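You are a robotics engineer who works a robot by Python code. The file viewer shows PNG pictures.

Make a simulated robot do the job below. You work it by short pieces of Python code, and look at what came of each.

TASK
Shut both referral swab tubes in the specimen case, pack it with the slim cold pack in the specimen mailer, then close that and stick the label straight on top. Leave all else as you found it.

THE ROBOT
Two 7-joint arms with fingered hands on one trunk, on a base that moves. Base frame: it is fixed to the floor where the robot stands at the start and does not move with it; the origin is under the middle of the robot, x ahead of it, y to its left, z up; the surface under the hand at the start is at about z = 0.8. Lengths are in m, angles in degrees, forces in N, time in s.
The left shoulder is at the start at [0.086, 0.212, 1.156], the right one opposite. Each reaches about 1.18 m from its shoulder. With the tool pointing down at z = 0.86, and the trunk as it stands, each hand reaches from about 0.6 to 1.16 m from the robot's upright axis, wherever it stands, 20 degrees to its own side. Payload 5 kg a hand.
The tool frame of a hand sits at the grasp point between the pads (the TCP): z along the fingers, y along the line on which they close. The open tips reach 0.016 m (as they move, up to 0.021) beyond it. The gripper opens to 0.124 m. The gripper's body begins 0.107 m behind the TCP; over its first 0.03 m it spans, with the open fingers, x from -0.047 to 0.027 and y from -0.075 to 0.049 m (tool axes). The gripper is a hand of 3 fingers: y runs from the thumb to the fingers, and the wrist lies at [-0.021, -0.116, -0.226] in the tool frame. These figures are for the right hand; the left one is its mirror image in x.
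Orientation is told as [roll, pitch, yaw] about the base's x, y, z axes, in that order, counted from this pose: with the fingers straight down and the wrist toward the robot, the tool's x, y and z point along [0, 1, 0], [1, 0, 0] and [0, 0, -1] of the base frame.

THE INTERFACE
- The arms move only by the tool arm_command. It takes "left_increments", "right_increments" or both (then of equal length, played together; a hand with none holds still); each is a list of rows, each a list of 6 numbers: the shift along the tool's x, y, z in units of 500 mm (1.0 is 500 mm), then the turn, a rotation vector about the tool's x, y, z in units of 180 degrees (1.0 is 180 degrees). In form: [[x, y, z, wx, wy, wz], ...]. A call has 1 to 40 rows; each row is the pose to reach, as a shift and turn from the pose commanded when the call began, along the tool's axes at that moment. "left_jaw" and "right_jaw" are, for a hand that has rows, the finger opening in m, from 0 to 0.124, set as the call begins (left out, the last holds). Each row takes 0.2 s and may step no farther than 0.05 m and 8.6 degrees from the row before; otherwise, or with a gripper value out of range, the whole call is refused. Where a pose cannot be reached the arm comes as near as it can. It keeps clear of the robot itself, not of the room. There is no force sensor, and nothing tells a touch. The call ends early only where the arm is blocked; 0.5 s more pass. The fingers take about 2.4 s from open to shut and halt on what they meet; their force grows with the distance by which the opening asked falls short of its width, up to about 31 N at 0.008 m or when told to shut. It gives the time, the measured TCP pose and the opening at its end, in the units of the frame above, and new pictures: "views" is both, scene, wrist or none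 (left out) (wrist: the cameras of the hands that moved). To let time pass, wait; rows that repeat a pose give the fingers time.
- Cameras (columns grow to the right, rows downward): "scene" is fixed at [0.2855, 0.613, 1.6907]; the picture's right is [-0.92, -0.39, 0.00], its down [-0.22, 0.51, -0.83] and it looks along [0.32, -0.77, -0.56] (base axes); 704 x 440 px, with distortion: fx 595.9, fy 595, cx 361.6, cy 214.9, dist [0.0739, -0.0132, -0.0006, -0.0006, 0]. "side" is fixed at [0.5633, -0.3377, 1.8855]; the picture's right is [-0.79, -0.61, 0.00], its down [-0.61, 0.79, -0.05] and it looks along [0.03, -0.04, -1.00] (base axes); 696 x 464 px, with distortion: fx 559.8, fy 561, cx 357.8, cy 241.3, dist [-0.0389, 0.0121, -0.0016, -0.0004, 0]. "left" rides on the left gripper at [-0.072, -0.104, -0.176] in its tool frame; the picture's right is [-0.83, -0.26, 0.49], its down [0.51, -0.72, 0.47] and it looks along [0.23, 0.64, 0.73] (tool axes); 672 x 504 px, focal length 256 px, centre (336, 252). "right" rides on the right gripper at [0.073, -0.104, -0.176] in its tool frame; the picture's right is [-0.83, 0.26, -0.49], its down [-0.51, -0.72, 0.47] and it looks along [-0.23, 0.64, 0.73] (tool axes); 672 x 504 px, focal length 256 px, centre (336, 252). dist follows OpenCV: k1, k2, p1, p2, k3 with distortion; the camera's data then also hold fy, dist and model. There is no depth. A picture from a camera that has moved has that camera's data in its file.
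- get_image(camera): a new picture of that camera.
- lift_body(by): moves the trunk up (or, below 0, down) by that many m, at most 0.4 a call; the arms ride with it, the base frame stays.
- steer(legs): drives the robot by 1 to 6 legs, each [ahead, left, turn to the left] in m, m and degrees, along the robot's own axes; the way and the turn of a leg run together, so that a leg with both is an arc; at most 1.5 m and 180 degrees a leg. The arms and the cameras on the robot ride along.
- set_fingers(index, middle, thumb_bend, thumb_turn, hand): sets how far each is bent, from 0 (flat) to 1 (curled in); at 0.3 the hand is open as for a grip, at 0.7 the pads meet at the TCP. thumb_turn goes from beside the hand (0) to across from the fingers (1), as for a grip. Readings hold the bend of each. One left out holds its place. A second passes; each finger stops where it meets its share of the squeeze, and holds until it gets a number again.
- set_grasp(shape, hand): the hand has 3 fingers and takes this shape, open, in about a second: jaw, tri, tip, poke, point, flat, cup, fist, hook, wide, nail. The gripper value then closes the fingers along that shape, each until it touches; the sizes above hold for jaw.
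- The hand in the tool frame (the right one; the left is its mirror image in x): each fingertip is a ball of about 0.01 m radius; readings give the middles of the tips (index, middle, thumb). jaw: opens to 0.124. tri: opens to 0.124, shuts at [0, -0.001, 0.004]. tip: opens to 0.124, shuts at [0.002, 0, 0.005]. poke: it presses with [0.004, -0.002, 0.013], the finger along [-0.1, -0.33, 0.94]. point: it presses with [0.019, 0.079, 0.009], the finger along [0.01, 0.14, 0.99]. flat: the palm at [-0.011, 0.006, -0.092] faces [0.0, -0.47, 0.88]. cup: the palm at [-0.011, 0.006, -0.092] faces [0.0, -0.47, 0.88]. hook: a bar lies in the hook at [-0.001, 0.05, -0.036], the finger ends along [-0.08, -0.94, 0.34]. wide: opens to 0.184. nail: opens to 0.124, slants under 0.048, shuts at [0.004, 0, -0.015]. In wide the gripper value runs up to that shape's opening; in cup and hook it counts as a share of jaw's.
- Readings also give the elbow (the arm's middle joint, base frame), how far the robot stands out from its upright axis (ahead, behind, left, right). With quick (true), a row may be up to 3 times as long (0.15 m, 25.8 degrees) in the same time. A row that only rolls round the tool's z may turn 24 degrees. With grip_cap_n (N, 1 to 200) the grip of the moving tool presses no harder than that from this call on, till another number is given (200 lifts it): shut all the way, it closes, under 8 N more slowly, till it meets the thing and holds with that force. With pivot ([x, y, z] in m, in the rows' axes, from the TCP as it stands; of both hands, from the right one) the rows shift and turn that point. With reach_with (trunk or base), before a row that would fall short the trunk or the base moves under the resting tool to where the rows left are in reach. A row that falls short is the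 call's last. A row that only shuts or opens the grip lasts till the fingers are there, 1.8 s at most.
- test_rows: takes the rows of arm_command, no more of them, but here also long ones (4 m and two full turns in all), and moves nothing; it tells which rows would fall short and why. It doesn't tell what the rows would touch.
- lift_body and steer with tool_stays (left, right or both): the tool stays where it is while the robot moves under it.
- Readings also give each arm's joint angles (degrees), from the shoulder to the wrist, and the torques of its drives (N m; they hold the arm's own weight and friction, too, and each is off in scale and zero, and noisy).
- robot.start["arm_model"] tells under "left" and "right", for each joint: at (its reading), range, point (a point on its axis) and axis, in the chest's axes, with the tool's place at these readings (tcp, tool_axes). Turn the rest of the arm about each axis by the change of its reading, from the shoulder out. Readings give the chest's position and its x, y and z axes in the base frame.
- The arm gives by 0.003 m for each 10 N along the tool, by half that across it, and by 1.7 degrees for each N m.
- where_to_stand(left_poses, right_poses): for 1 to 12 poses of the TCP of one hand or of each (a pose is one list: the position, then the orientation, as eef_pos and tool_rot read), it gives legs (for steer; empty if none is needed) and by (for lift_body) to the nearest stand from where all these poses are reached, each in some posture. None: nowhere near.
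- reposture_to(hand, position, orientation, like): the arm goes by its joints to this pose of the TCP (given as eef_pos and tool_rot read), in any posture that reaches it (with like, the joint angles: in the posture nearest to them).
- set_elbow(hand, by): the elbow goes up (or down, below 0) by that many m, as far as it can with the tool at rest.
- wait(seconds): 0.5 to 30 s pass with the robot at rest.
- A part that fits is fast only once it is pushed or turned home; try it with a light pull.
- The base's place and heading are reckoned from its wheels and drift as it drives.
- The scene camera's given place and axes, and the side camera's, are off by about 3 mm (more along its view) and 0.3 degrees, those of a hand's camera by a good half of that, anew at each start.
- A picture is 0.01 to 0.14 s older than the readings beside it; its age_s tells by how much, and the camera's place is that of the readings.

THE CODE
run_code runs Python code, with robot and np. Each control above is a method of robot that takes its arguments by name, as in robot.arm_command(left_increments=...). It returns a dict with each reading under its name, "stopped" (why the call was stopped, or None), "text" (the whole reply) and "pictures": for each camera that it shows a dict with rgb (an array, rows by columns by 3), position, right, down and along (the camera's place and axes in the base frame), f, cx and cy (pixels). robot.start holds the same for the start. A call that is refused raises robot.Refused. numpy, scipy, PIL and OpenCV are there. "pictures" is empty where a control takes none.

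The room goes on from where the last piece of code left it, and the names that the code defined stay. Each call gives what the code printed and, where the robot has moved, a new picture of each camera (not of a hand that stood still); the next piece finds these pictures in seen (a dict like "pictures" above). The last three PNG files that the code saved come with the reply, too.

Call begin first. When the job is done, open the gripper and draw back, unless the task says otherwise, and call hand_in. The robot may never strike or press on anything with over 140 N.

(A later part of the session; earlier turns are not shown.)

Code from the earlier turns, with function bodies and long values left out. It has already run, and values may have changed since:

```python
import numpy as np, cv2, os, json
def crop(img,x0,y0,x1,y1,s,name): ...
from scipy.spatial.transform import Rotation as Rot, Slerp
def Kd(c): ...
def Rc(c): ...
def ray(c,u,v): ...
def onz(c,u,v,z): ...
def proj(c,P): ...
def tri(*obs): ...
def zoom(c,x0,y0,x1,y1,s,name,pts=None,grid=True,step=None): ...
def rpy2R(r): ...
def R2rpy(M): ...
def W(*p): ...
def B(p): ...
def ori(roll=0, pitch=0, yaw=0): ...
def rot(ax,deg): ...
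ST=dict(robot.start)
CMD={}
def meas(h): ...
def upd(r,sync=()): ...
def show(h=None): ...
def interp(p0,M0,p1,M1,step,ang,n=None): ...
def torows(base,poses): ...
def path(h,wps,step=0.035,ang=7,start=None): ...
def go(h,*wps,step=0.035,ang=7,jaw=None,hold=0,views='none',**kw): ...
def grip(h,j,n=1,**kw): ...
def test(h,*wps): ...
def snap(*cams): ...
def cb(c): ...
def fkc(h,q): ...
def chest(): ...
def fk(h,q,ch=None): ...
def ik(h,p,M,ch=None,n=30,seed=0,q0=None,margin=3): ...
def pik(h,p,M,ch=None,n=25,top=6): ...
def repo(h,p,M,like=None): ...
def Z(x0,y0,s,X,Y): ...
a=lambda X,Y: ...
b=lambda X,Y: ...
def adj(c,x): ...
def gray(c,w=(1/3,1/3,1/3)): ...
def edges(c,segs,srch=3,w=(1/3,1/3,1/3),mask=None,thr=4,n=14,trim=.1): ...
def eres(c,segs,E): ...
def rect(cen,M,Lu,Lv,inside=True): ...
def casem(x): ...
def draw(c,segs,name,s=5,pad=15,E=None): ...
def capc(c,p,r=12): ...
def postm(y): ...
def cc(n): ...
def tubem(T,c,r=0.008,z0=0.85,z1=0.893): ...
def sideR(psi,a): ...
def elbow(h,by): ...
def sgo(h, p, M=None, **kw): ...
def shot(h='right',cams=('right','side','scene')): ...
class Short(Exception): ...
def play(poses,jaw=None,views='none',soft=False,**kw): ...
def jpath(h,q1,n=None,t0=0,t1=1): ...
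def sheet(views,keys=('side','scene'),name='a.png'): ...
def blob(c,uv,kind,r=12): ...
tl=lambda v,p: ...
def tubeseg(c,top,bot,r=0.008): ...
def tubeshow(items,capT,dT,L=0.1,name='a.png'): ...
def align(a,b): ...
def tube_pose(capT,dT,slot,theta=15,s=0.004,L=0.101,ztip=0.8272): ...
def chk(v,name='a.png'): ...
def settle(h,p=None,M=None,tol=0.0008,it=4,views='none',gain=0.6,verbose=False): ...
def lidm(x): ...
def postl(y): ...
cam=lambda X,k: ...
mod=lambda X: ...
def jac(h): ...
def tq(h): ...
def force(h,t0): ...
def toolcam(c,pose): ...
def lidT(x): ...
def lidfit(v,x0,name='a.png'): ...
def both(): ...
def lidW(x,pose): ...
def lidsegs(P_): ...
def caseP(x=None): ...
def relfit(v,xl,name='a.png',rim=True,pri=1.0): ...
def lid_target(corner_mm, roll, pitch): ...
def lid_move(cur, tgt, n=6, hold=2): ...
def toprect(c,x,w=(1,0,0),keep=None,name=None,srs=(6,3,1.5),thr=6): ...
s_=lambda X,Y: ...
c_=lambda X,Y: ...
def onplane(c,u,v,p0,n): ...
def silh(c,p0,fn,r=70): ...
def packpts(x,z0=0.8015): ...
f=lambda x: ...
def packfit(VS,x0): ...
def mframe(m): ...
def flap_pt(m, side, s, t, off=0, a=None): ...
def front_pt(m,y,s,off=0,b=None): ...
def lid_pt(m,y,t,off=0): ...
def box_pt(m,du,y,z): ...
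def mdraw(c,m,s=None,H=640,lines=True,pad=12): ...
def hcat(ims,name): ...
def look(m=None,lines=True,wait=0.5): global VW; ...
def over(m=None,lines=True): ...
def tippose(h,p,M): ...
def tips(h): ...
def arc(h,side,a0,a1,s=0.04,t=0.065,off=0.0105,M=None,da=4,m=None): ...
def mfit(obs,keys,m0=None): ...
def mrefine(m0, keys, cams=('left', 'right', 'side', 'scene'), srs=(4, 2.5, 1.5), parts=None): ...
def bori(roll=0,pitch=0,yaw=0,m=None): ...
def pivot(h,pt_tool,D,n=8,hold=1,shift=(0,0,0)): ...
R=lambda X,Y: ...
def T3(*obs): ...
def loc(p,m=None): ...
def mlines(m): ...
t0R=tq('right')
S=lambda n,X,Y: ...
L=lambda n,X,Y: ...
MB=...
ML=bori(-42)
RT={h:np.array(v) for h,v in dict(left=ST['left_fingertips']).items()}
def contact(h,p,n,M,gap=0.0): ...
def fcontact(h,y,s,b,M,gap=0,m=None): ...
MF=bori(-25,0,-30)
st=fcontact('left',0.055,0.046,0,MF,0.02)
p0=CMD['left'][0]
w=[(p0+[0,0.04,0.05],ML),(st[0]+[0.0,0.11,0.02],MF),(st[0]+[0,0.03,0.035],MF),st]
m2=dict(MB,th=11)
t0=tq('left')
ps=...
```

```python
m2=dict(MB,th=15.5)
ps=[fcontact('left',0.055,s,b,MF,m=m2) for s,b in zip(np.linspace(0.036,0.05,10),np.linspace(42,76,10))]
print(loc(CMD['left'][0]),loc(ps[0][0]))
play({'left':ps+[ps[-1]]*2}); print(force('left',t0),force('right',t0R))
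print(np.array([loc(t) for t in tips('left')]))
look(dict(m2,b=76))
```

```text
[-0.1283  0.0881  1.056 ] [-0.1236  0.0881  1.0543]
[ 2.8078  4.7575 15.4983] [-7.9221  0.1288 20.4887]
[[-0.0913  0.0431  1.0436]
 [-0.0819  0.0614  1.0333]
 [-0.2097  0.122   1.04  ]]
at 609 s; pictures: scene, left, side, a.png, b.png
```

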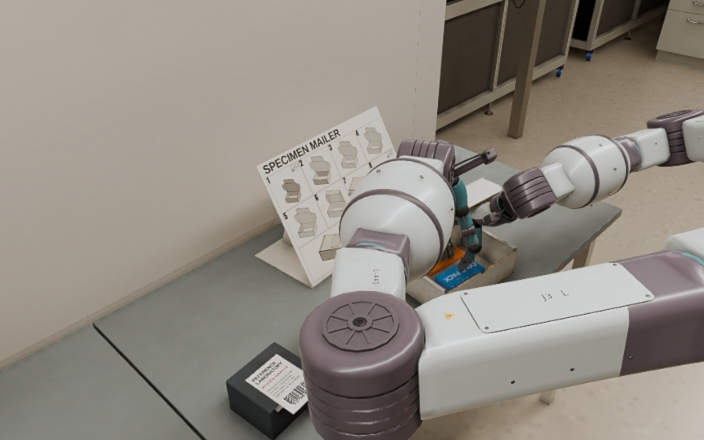

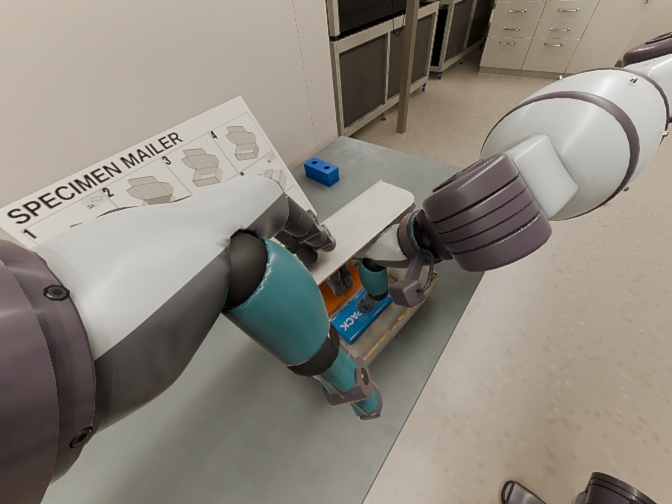

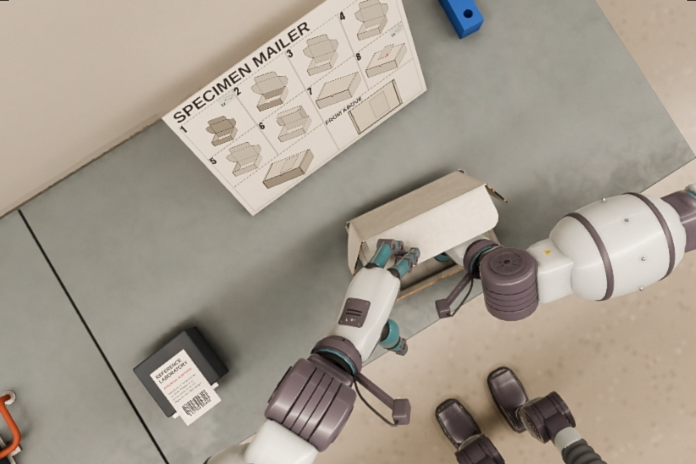

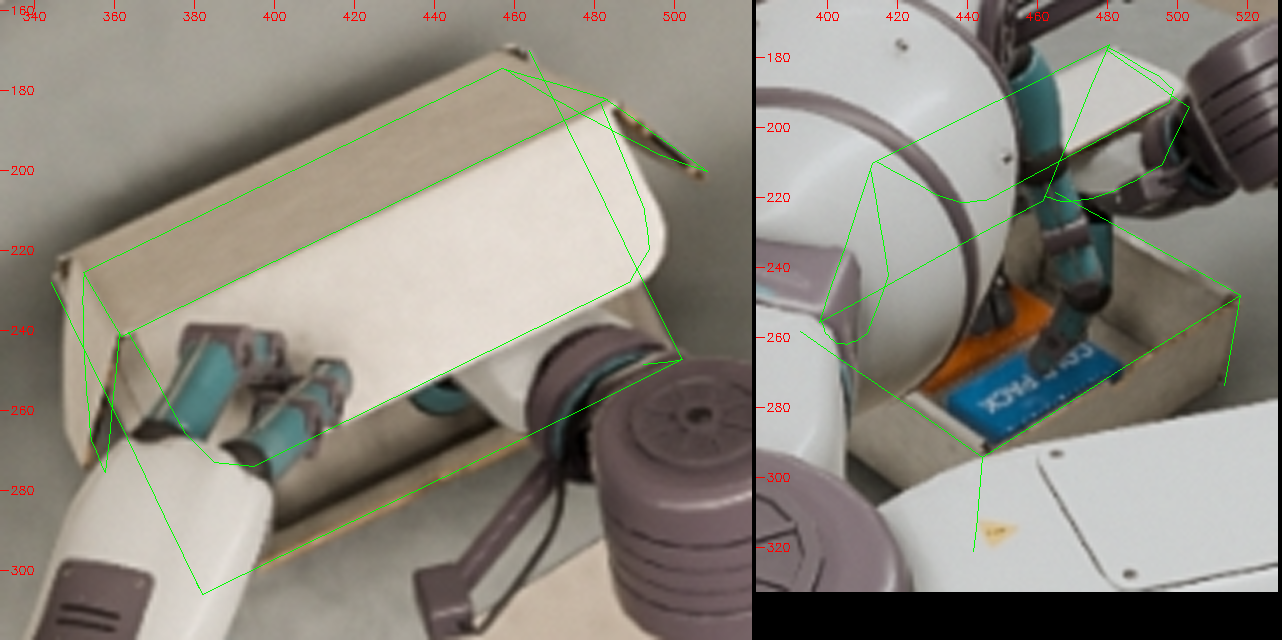

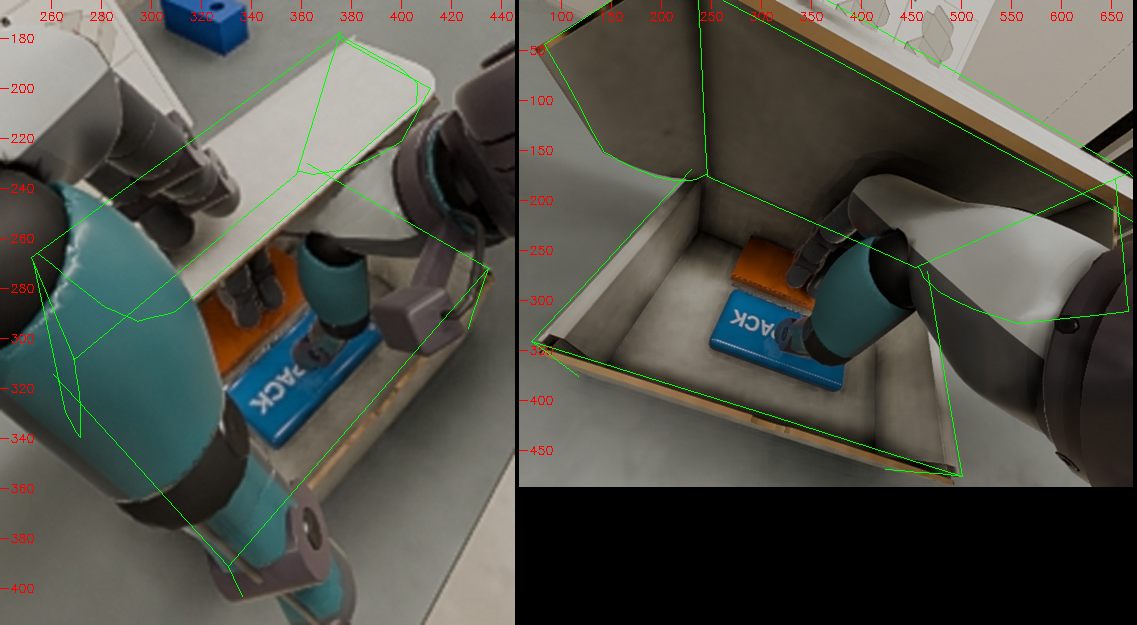

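```python
ps=[fcontact('left',0.055,0.05,b,MF,m=m2) for b in np.linspace(79,94,6)]
play({'left':ps+[ps[-1]]*2}); print(force('left',t0),force('right',t0R))
print(np.array([loc(t) for t in tips('left')]))
look(dict(m2,b=88));V1=VW
im=[mdraw(VW[k],dict(m2,b=88)) for k in('left','right')];hcat(im,'c.png')
ps=[fcontact('left',0.055,0.05,b,MF,m=m2) for b in np.linspace(90,30,11)]
play({'left':ps})
go('left',(CMD['left'][0]+[0,0.06,0.035],MF),hold=1); print(force('left',t0),force('right',t0R))
look(dict(MB,th=5,b=58))
```

```text
[ 0.2392  5.9804 18.6299] [-4.5274 -0.1226 19.1878]
[[-0.0942  0.0426  1.0298]
 [-0.0808  0.0605  1.0179]
 [-0.2129  0.1209  1.0258]]
[-2.2628  4.0478  6.7939] [-3.8248 -0.8332 20.4671]
at 615 s; pictures: scene, left, side, c.png, a.png, b.png
```

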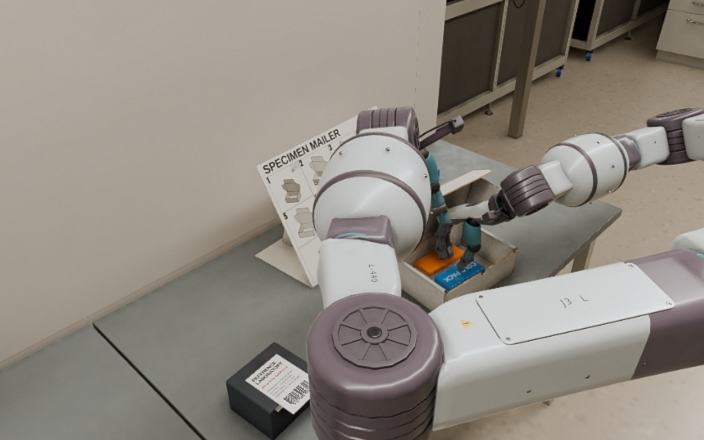

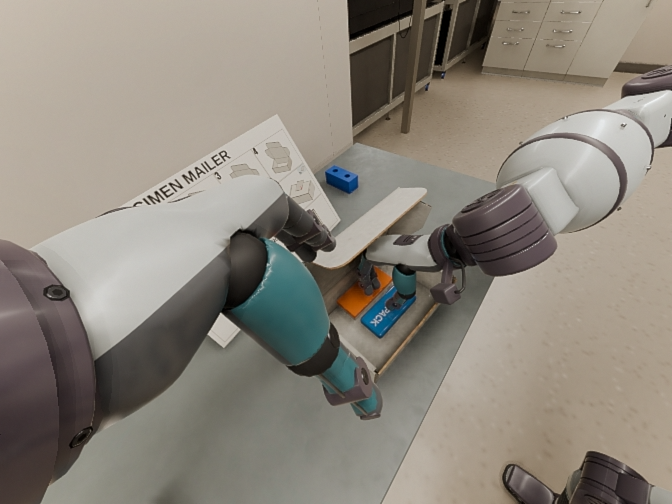

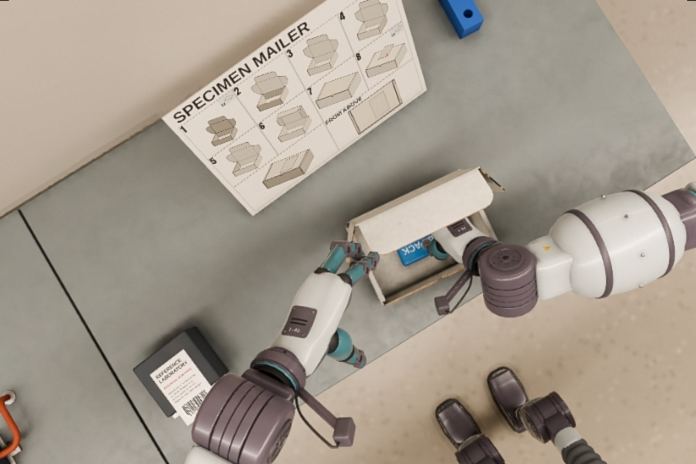

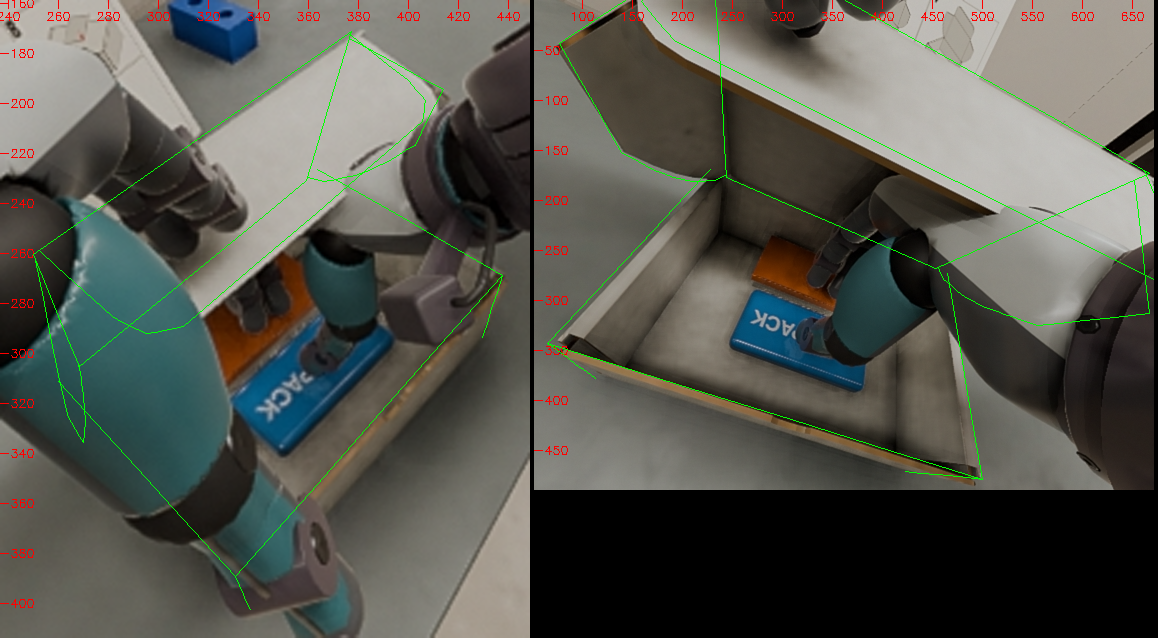

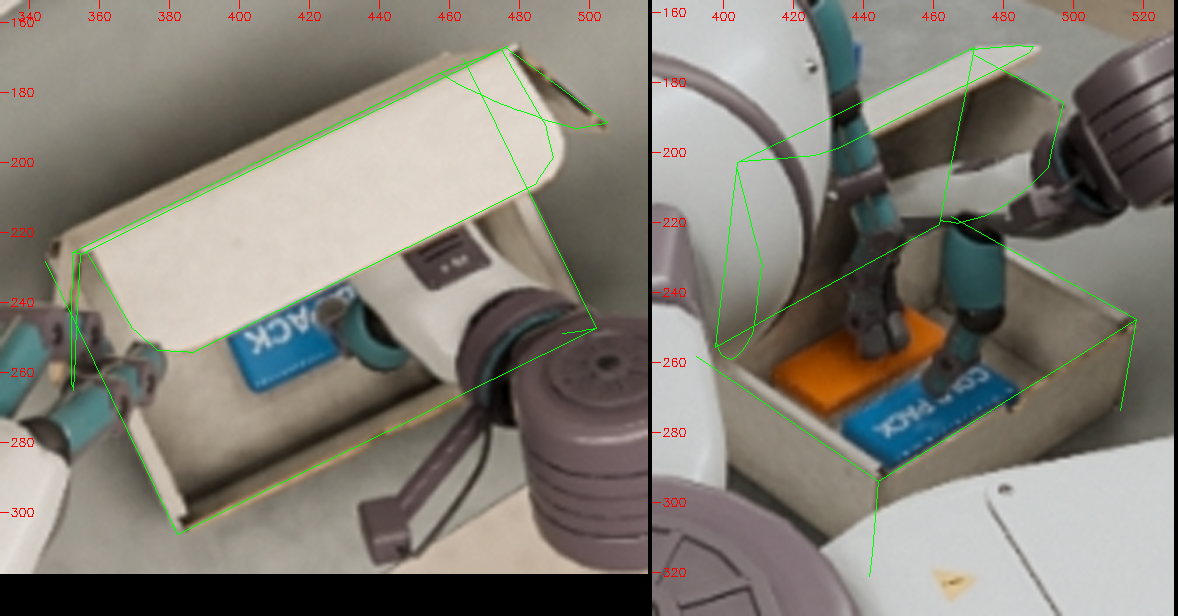

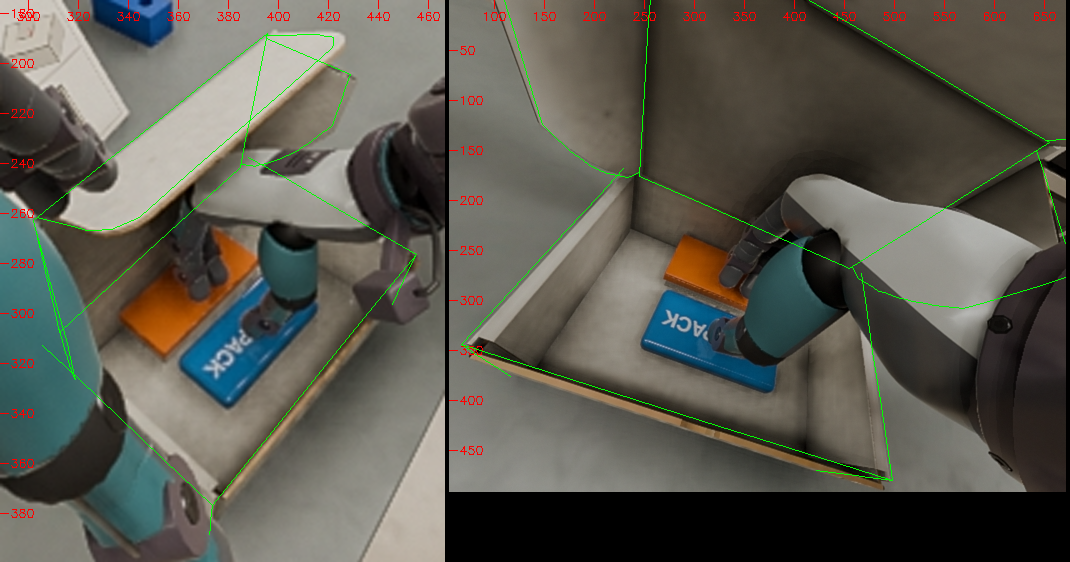

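```python
MB.update(th=5,b=58)
M=CMD['right'][1]
w=[(box_pt(MB,-0.068,-0.008,0.862),M),(box_pt(MB,-0.08,-0.008,0.88),M),(box_pt(MB,-0.09,-0.01,0.91),M),(box_pt(MB,-0.15,-0.05,0.93),bori(15)),(box_pt(MB,-0.15,-0.17,0.96),bori(30)),(box_pt(MB,-0.12,-0.22,0.985),bori(42))]
print(loc(CMD['right'][0]))
r=test('right',*w)
if 'every row' in r['text']:
    go('right',(CMD['right'][0]+[0,0,0.02],M),step=0.007,hold=1)
    go('right',*w[1:3],step=0.015);go('right',*w[3:],step=0.03)
    go('right',w[-1],jaw=0.124,hold=5)
    go('left',(box_pt(MB,-0.12,0.22,1.05),bori(-42)),(box_pt(MB,-0.12,0.22,0.985),bori(-42)),hold=2)
show('right');show('left');look(MB)
```

```text
[-0.0646 -0.0092  0.838 ]
every row is in reach
right fingertips at the last pose, as now bent (base frame): [[0.395, -0.625, 0.987], [0.388, -0.641, 0.97], [0.347, -0.609, 0.981]]
right p [ 0.5686 -0.4502  0.9849] rpy [42.3  0.2 -5.7] err [ 0.9 -1.7 -0.1] open 0.1163 q [73.7, 84.9, -70.9, 132.5, 49.7, -26.5, 85.9] elb [ 0.13 -0.91  1.25]
left p [ 0.6104 -0.0124  0.9825] rpy [-42.    0.2  -5.5] err [-0.3 -1.8 -2.5] open 0.123 q [97.7, 77.6, -92.6, 122.7, 78.7, -23.6, 54.8] elb [0.19 0.45 1.24]
at 633 s; pictures: scene, right, left, side, a.png, b.png
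```

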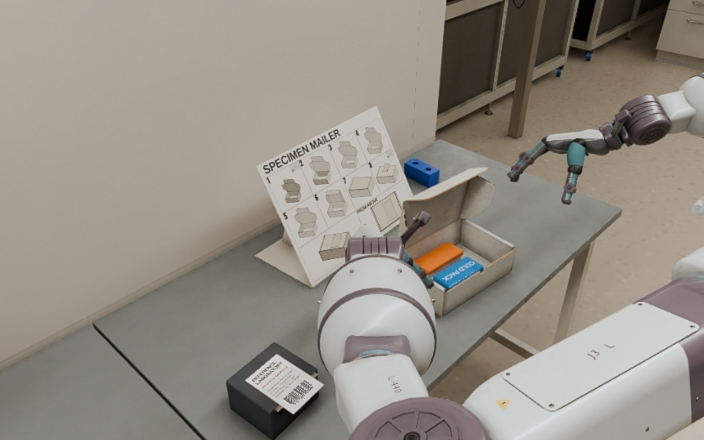

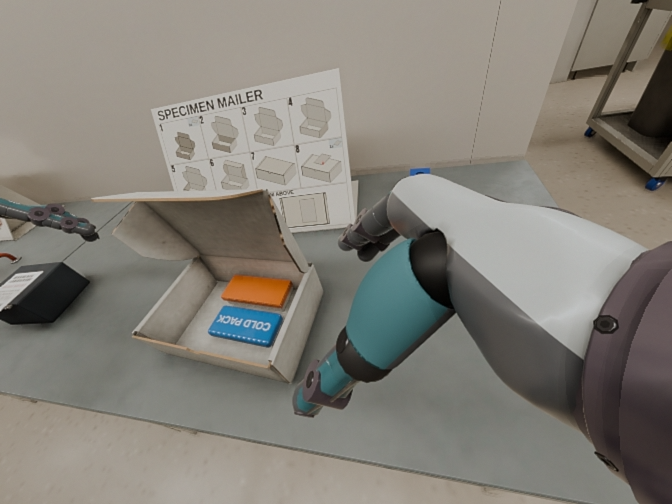

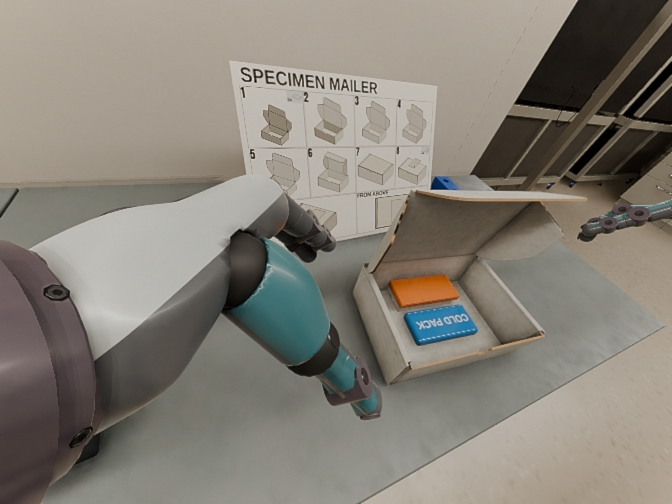

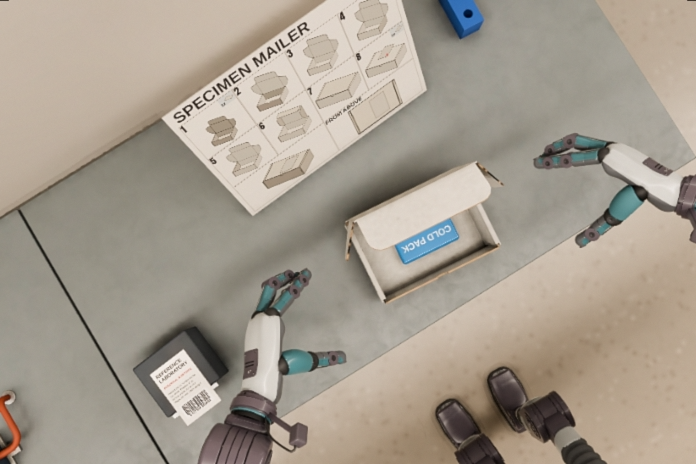

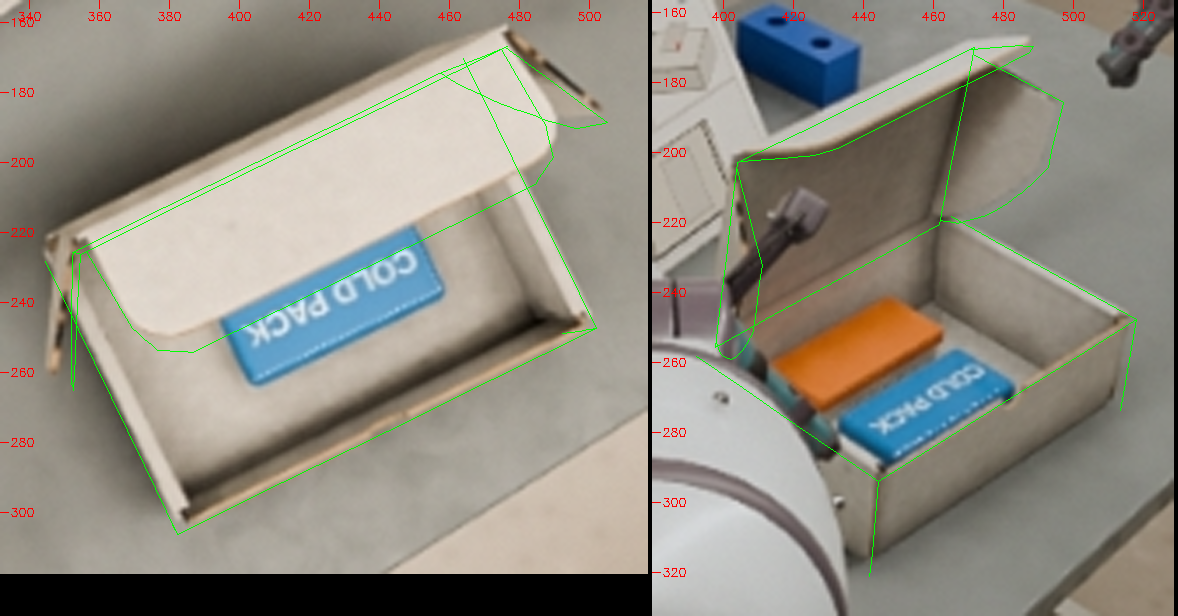

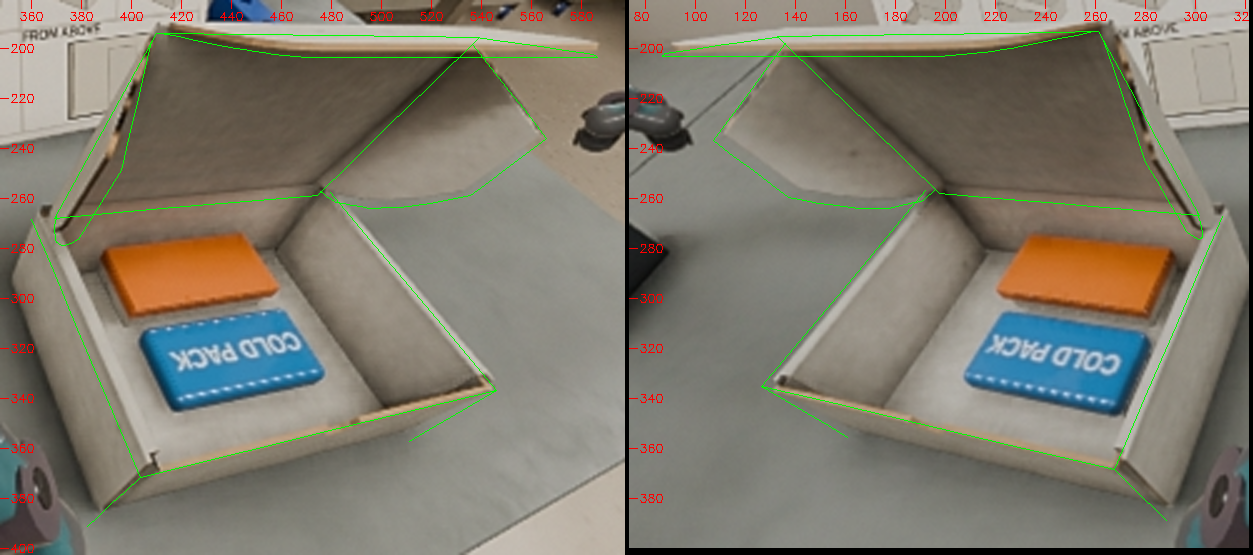

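```python
S=lambda n,X,Y:('side',n,*Z(332,154,3.5,X,Y));L=lambda n,X,Y:('left',n,*Z(348,181,2.5,X,Y));R=lambda n,X,Y:('right',n,*Z(76,181,2.5,X-629,Y))
MB=mfit([S('lL',75,238),S('lR',508,33),S('tL',52,372),S('tR',601,106),S('FL',172,524),S('FR',592,318),S('RL',45,240),L('FL',141,457),L('FR',495,380),L('tR',539,135),L('tL',112,147),R('FL',773,378),R('FR',1126,449),R('tL',721,134),R('tR',1148,140)],['u','v','yaw','th','aL','aR'])
MB['b']=57
over(MB)
def scontact(h,s,t,a,M,gap=0,m=None):
    m=m or MB;sd=1 if h=='left' else -1;p=flap_pt(m,sd,s,t,0,a);return contact(h,p,flap_pt(m,sd,s,t,1,a)-p,M,gap)
MS={'left':bori(-42),'right':bori(42)}
for h in MS:
    test(h,scontact(h,0.042,0.10,55,MS[h],0.01),*[scontact(h,0.042,0.10,95,MS[h],m=dict(MB,th=th)) for th in(5,25,50)])
```

```text
{'u': 0.716, 'v': -0.2451, 'yaw': -5.5411, 'th': 4.9852, 'aL': 57.212, 'aR': 58.9049, 'b': 58} [ 1. -1. -1. -2.  3. -0.  1.  1.  1. -2.  1. -2. -0.  2. -1.  1. -2. -1. -0. -2. -1.  2. -1. -1. -1.  2.  0. -2.  0.  5.]
every row is in reach
left fingertips at the last pose, as now bent (base frame): [[0.539, -0.338, 0.916], [0.549, -0.323, 0.898], [0.415, -0.268, 0.912]]
every row is in reach
right fingertips at the last pose, as now bent (base frame): [[0.436, -0.541, 0.917], [0.43, -0.559, 0.901], [0.305, -0.485, 0.914]]
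at 636 s; pictures: scene, side, a.png, b.png
```

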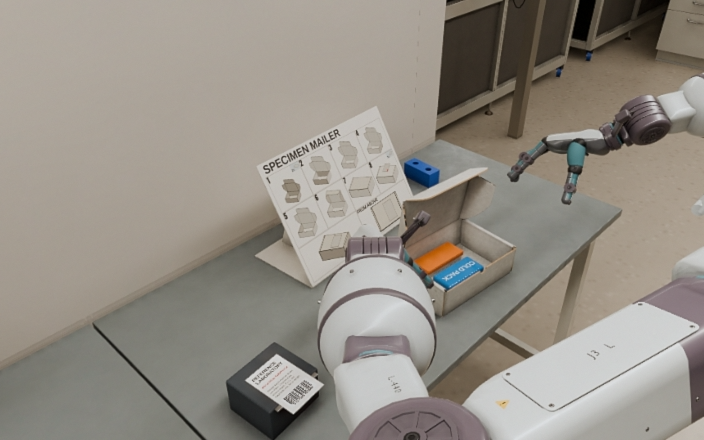

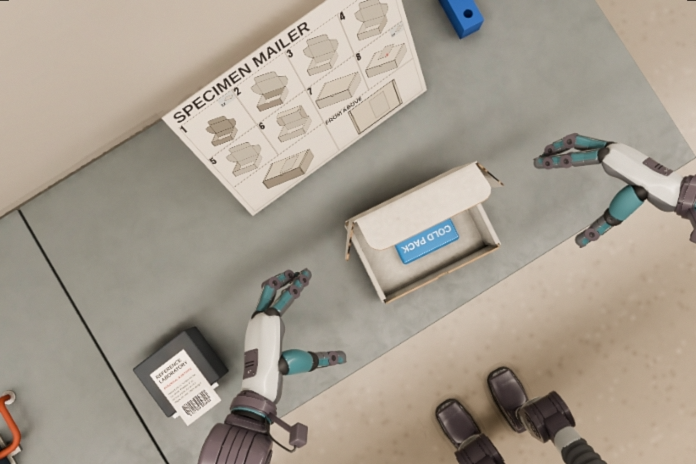

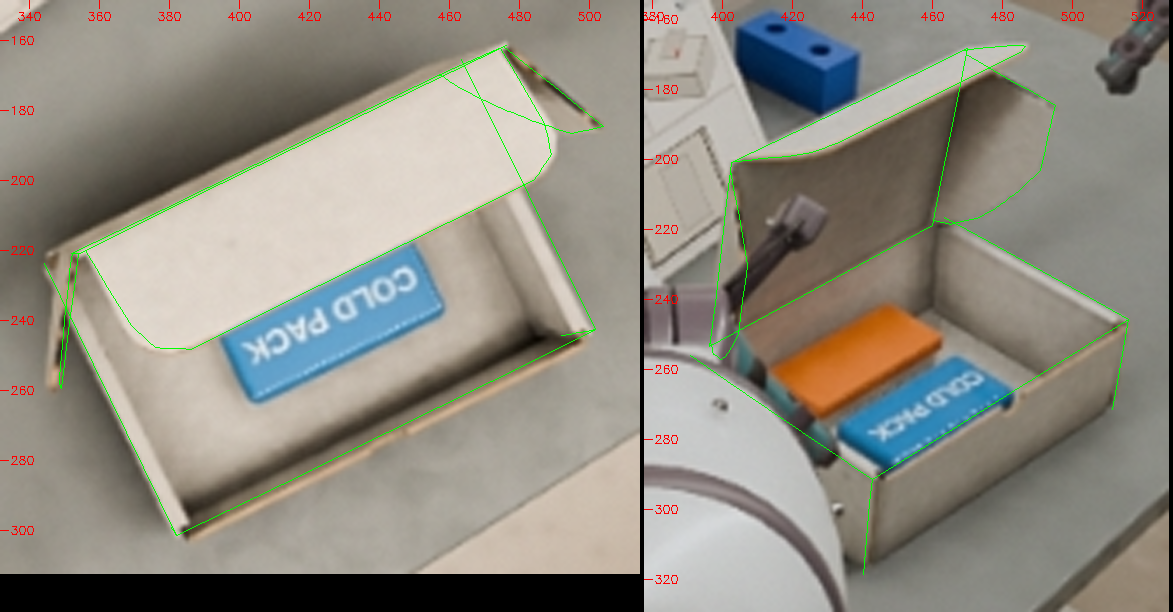

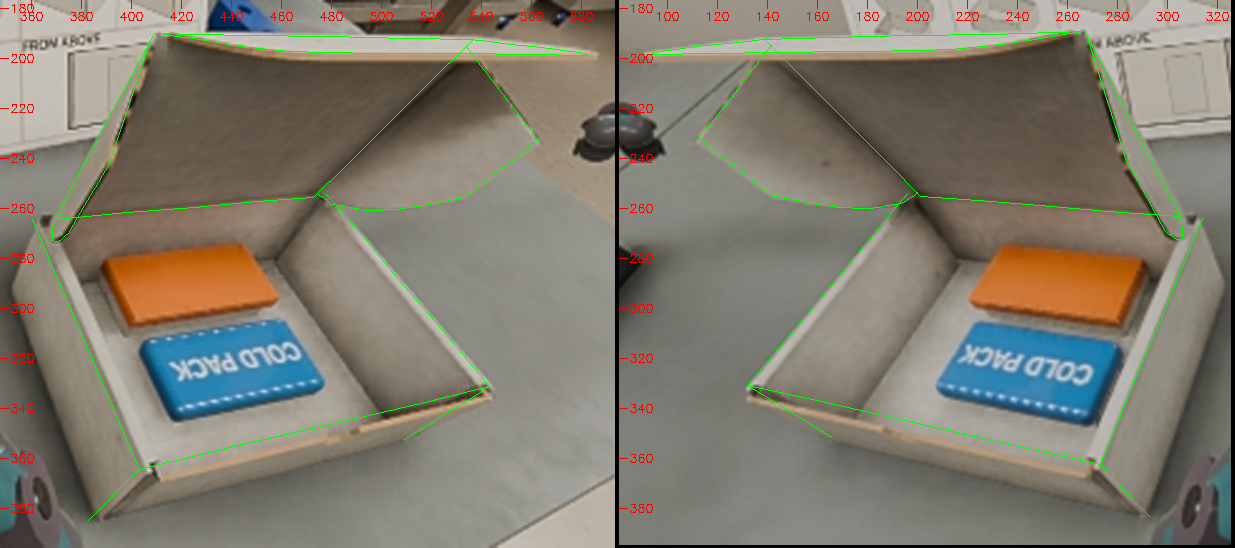

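```python
def both(f,hold=0):
    ps={h:f(h) for h in('left','right')};n=max(len(v) for v in ps.values())
    return play({h:v+[v[-1]]*(n-len(v)+hold) for h,v in ps.items()})
both(lambda h:path(h,[scontact(h,0.042,0.095,52,MS[h],0.03),scontact(h,0.042,0.095,52,MS[h],0.005)],0.015,5),2)
for h in MS: settle(h)
OFF={h:CMD[h][0]-scontact(h,0.042,0.095,52,MS[h],0.005)[0] for h in MS};print(OFF)
def sc(h,a,th,s=0.042,t=0.095,gap=0):
    p,M=scontact(h,s,t,a,MS[h],gap,dict(MB,th=th));return(p+OFF[h],M)
T0={h:tq(h) for h in MS}
both(lambda h:[sc(h,a,th) for a,th in zip(np.linspace(52,97,14),np.linspace(5,12,14))],2)
for h in MS: print(h,force(h,T0[h]),loc(tips(h)[0]))
look(dict(MB,th=12,aL=93,aR=93))
```

```text
{'left': array([-0.0012,  0.0018,  0.0022]), 'right': array([0.0007, 0.0013, 0.0013])}
left [ 7.9216 -0.9467 -0.6102] [-0.0622  0.1147  0.9709]
right [ 1.4242 -1.4834 -1.092 ] [-0.0589 -0.1147  0.9707]
at 657 s; pictures: scene, right, left, side, a.png, b.png
```

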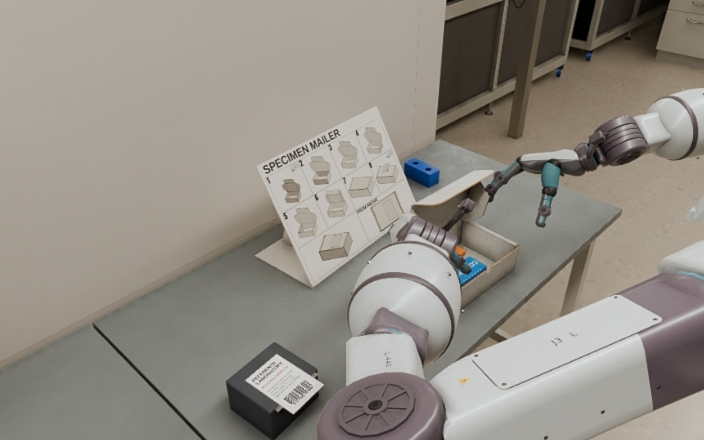

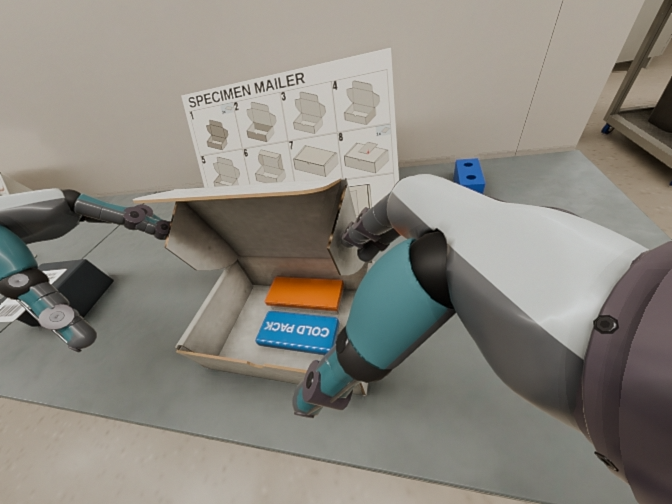

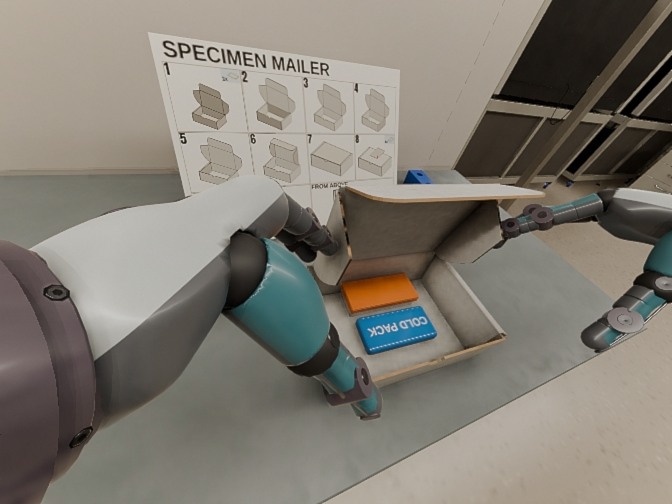

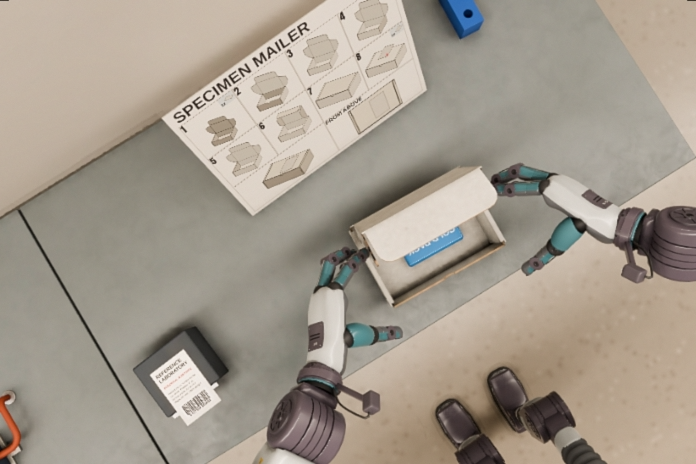

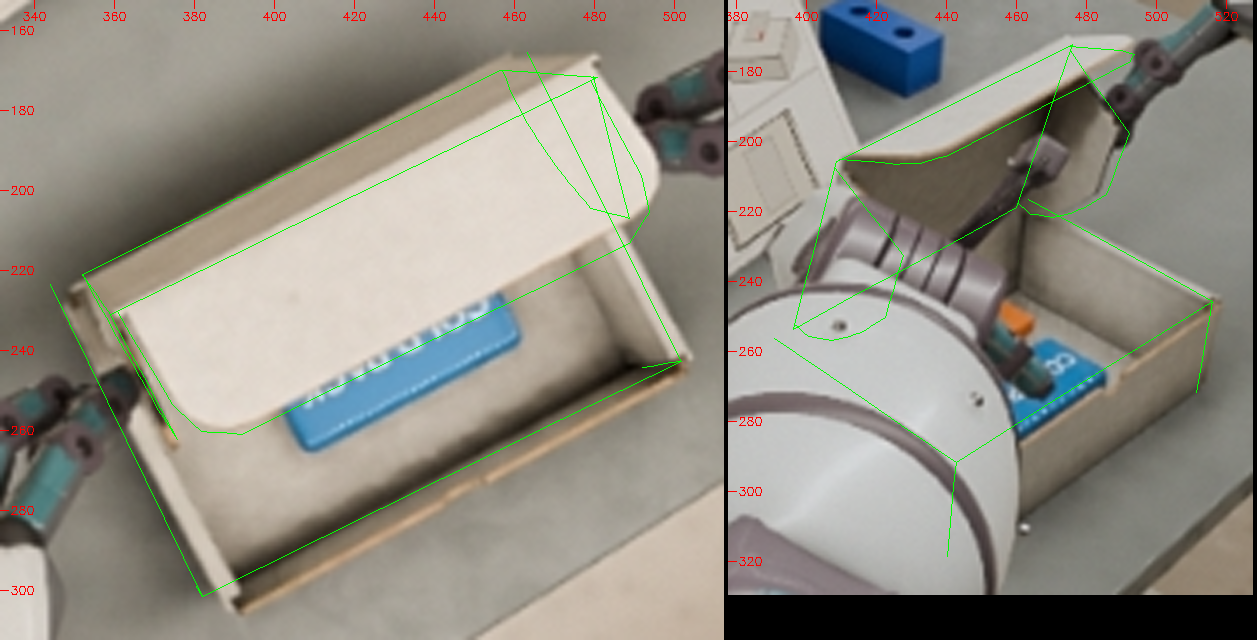

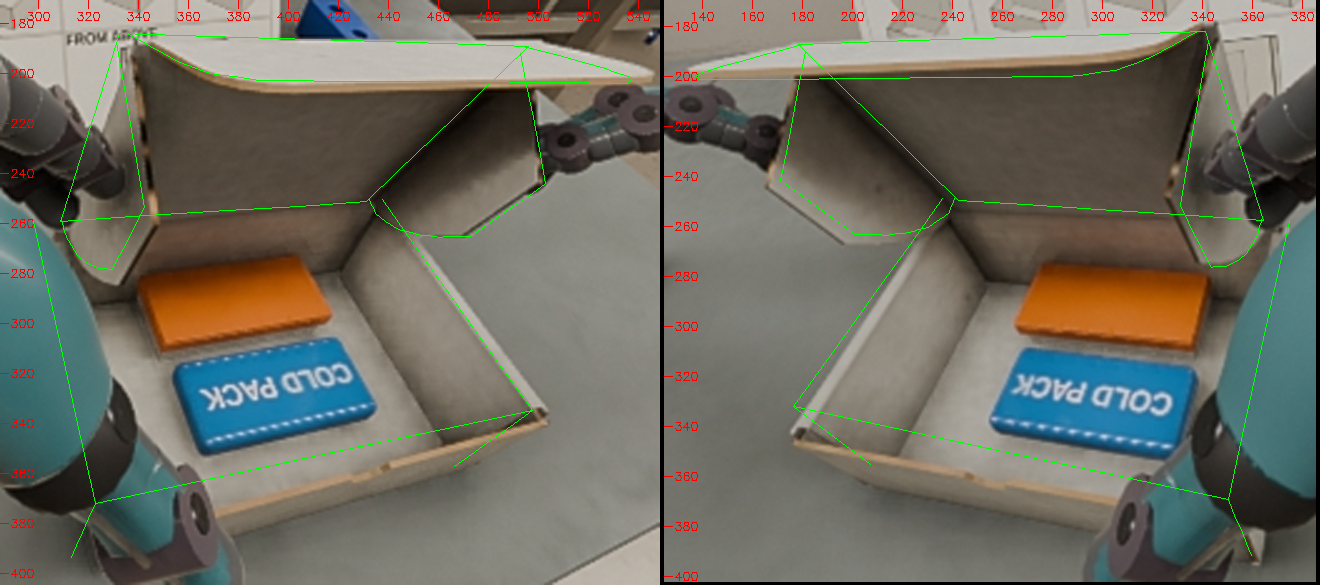

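```python
S=lambda n,X,Y:('side',n,*Z(332,153,4,X,Y));L=lambda n,X,Y:('left',n,*Z(285,171,2.5,X,Y));R=lambda n,X,Y:('right',n,*Z(125,170,2.5,X-664,Y))
m3=mfit([S('lL',118,312),S('lR',597,58),S('tL',175,447),S('FL',226,612),S('FR',692,358),S('RL',68,293),L('tL',146,160),L('bL',156,222),L('FR',549,410),L('bR',540,182),R('FL',790,433),R('bL',768,185),R('bR',1168,200)],['u','v','yaw','th','aL','aR'],dict(MB,th=12,aL=90,aR=90))
over(m3)
def inlid(p,m):
    o,et,en,ev,_=mframe(m);d=p-o;return np.array([d@en,d@ev,d@et])
for h in MS: print(h,inlid(tips(h)[0],m3),inlid(tips(h)[1],m3))
```

```text
{'u': 0.708, 'v': -0.248, 'yaw': -3.4674, 'th': 0.7518, 'aL': 88.2293, 'aR': 118.9769, 'b': 57} [ -4. -10.  -4. -11.  -1.  -8.   2.  -0.   3.   0.   0.   3.   1.   0. -14.  11.  -0.   1. -41.   8.   1.  -1.  29.  13.   0.   8.]
left [0.049  0.119  0.0919] [0.0461 0.1366 0.075 ]
right [ 0.0549 -0.1073  0.0959] [ 0.0531 -0.1262  0.0782]
at 657 s; pictures: a.png, b.png
```

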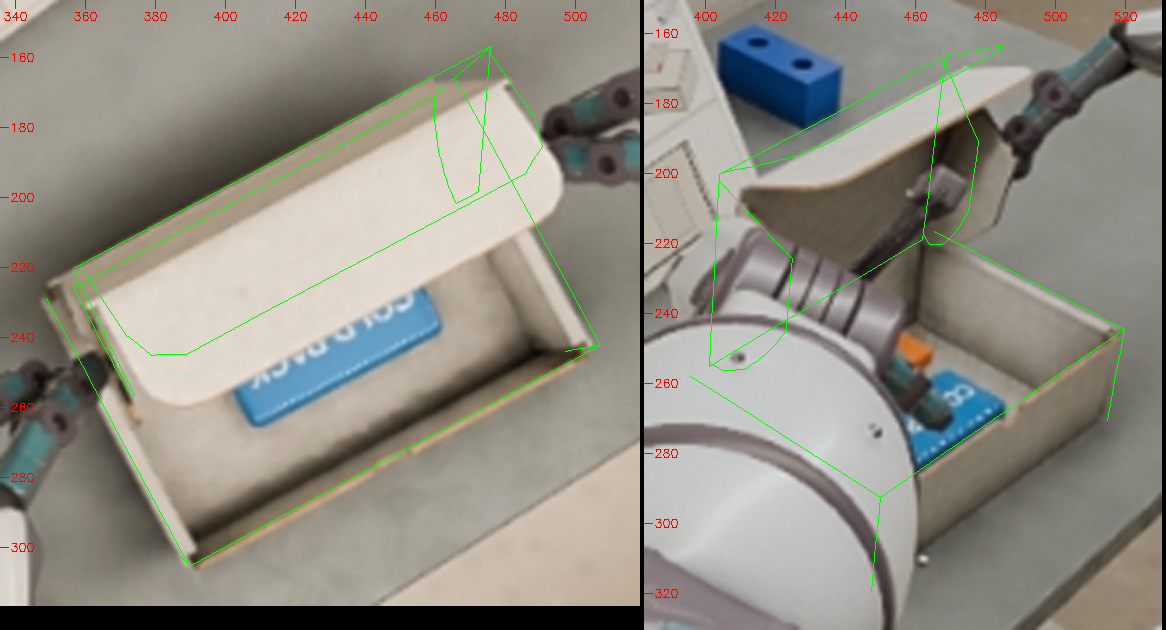

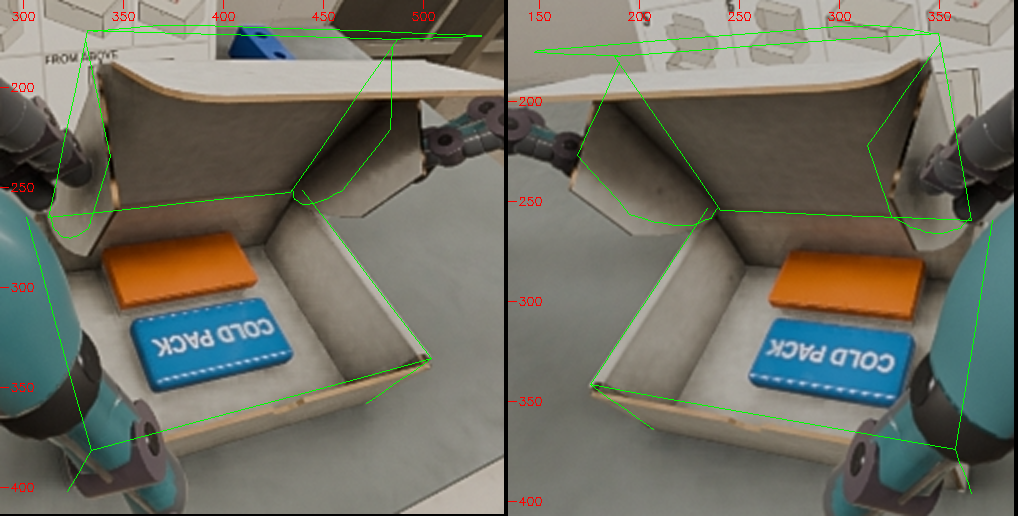

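```python
m3=mfit([S('lL',118,312),S('lR',597,58),S('tL',175,447),S('FL',226,612),S('FR',692,358),S('RL',68,293),L('tL',156,222),L('bL',117,284),L('FR',549,410),L('tR',540,182),L('bR',468,237),R('FL',790,433),R('tL',768,185),R('bL',850,245),R('tR',1168,200)],['u','v','yaw','th','aL','aR'],dict(MB,th=12,aL=90,aR=90))
over(m3)
for h in MS: print(h,inlid(tips(h)[0],m3),inlid(tips(h)[1],m3))
```

```text
{'u': 0.7096, 'v': -0.2464, 'yaw': -3.6299, 'th': 10.5197, 'aL': 89.5166, 'aR': 101.3005, 'b': 57} [ 1.  3.  1.  3.  3.  2.  0. -1.  1.  0. -1.  3. -1. -2.  1. -1. -2.  1.  1. -1. -0. -1.  0. -2.  0.  1. -2. -0.  0. -1.]
left [0.0345 0.1171 0.0992] [0.0346 0.1348 0.0821]
right [ 0.039  -0.1092  0.1041] [ 0.0402 -0.128   0.0863]
at 657 s; pictures: a.png, b.png
```

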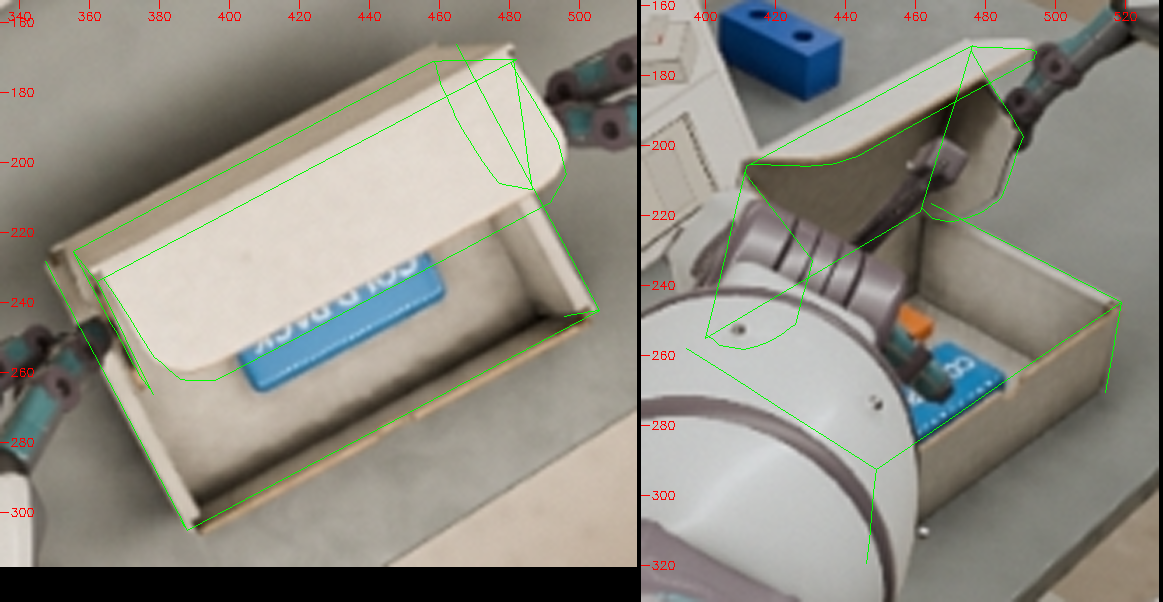

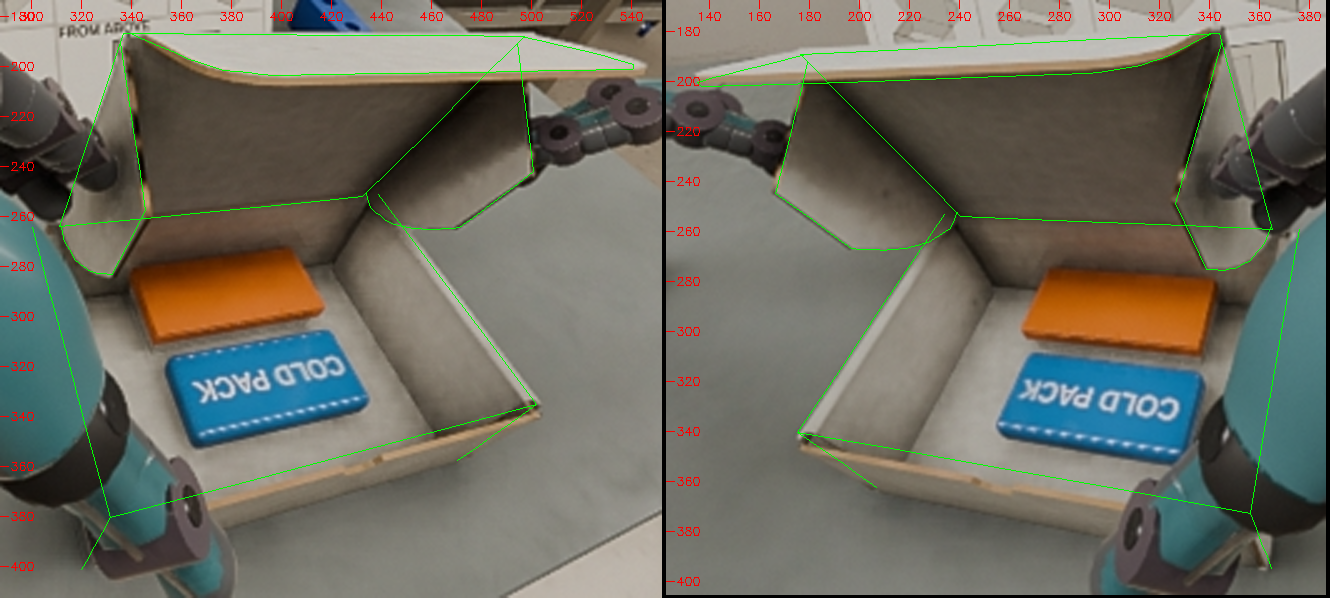

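```python
MB=m3
ev=mframe(MB)[3]
go('left',(CMD['left'][0]-0.0035*ev,CMD['left'][1]),step=0.002,hold=1)
def swing(h,dth,da=2.5,m=None,dy=0):
    m=m or MB;o,_,_,ev,_=mframe(m);p,M=CMD[h];tp=p+M@RT[h][0];out=[];n=int(np.ceil(abs(dth)/da))
    for k in range(1,n+1):
        D=Rot.from_rotvec(-ev*np.radians(dth*k/n)).as_matrix();out.append((o+D@(tp-o)-M@RT[h][0]+ev*dy*k/n,M))
    return out
print(loc(swing('left',18)[-1][0]),loc(CMD['left'][0]))
both(lambda h:swing(h,18),2)
for h in MS: print(h,force(h,T0[h]),loc(tips(h)[0]))
look(dict(MB,th=28,aL=93,aR=101))
```

```text
[-0.1488  0.1255  0.9485] [-0.1226  0.1255  0.9706]
left [ 5.1323 -3.4178 -2.0048] [-0.0798  0.1108  0.9482]
right [4.2625 1.249  0.4641] [-0.0805 -0.11    0.9492]
at 666 s; pictures: scene, right, left, side, a.png, b.png
```

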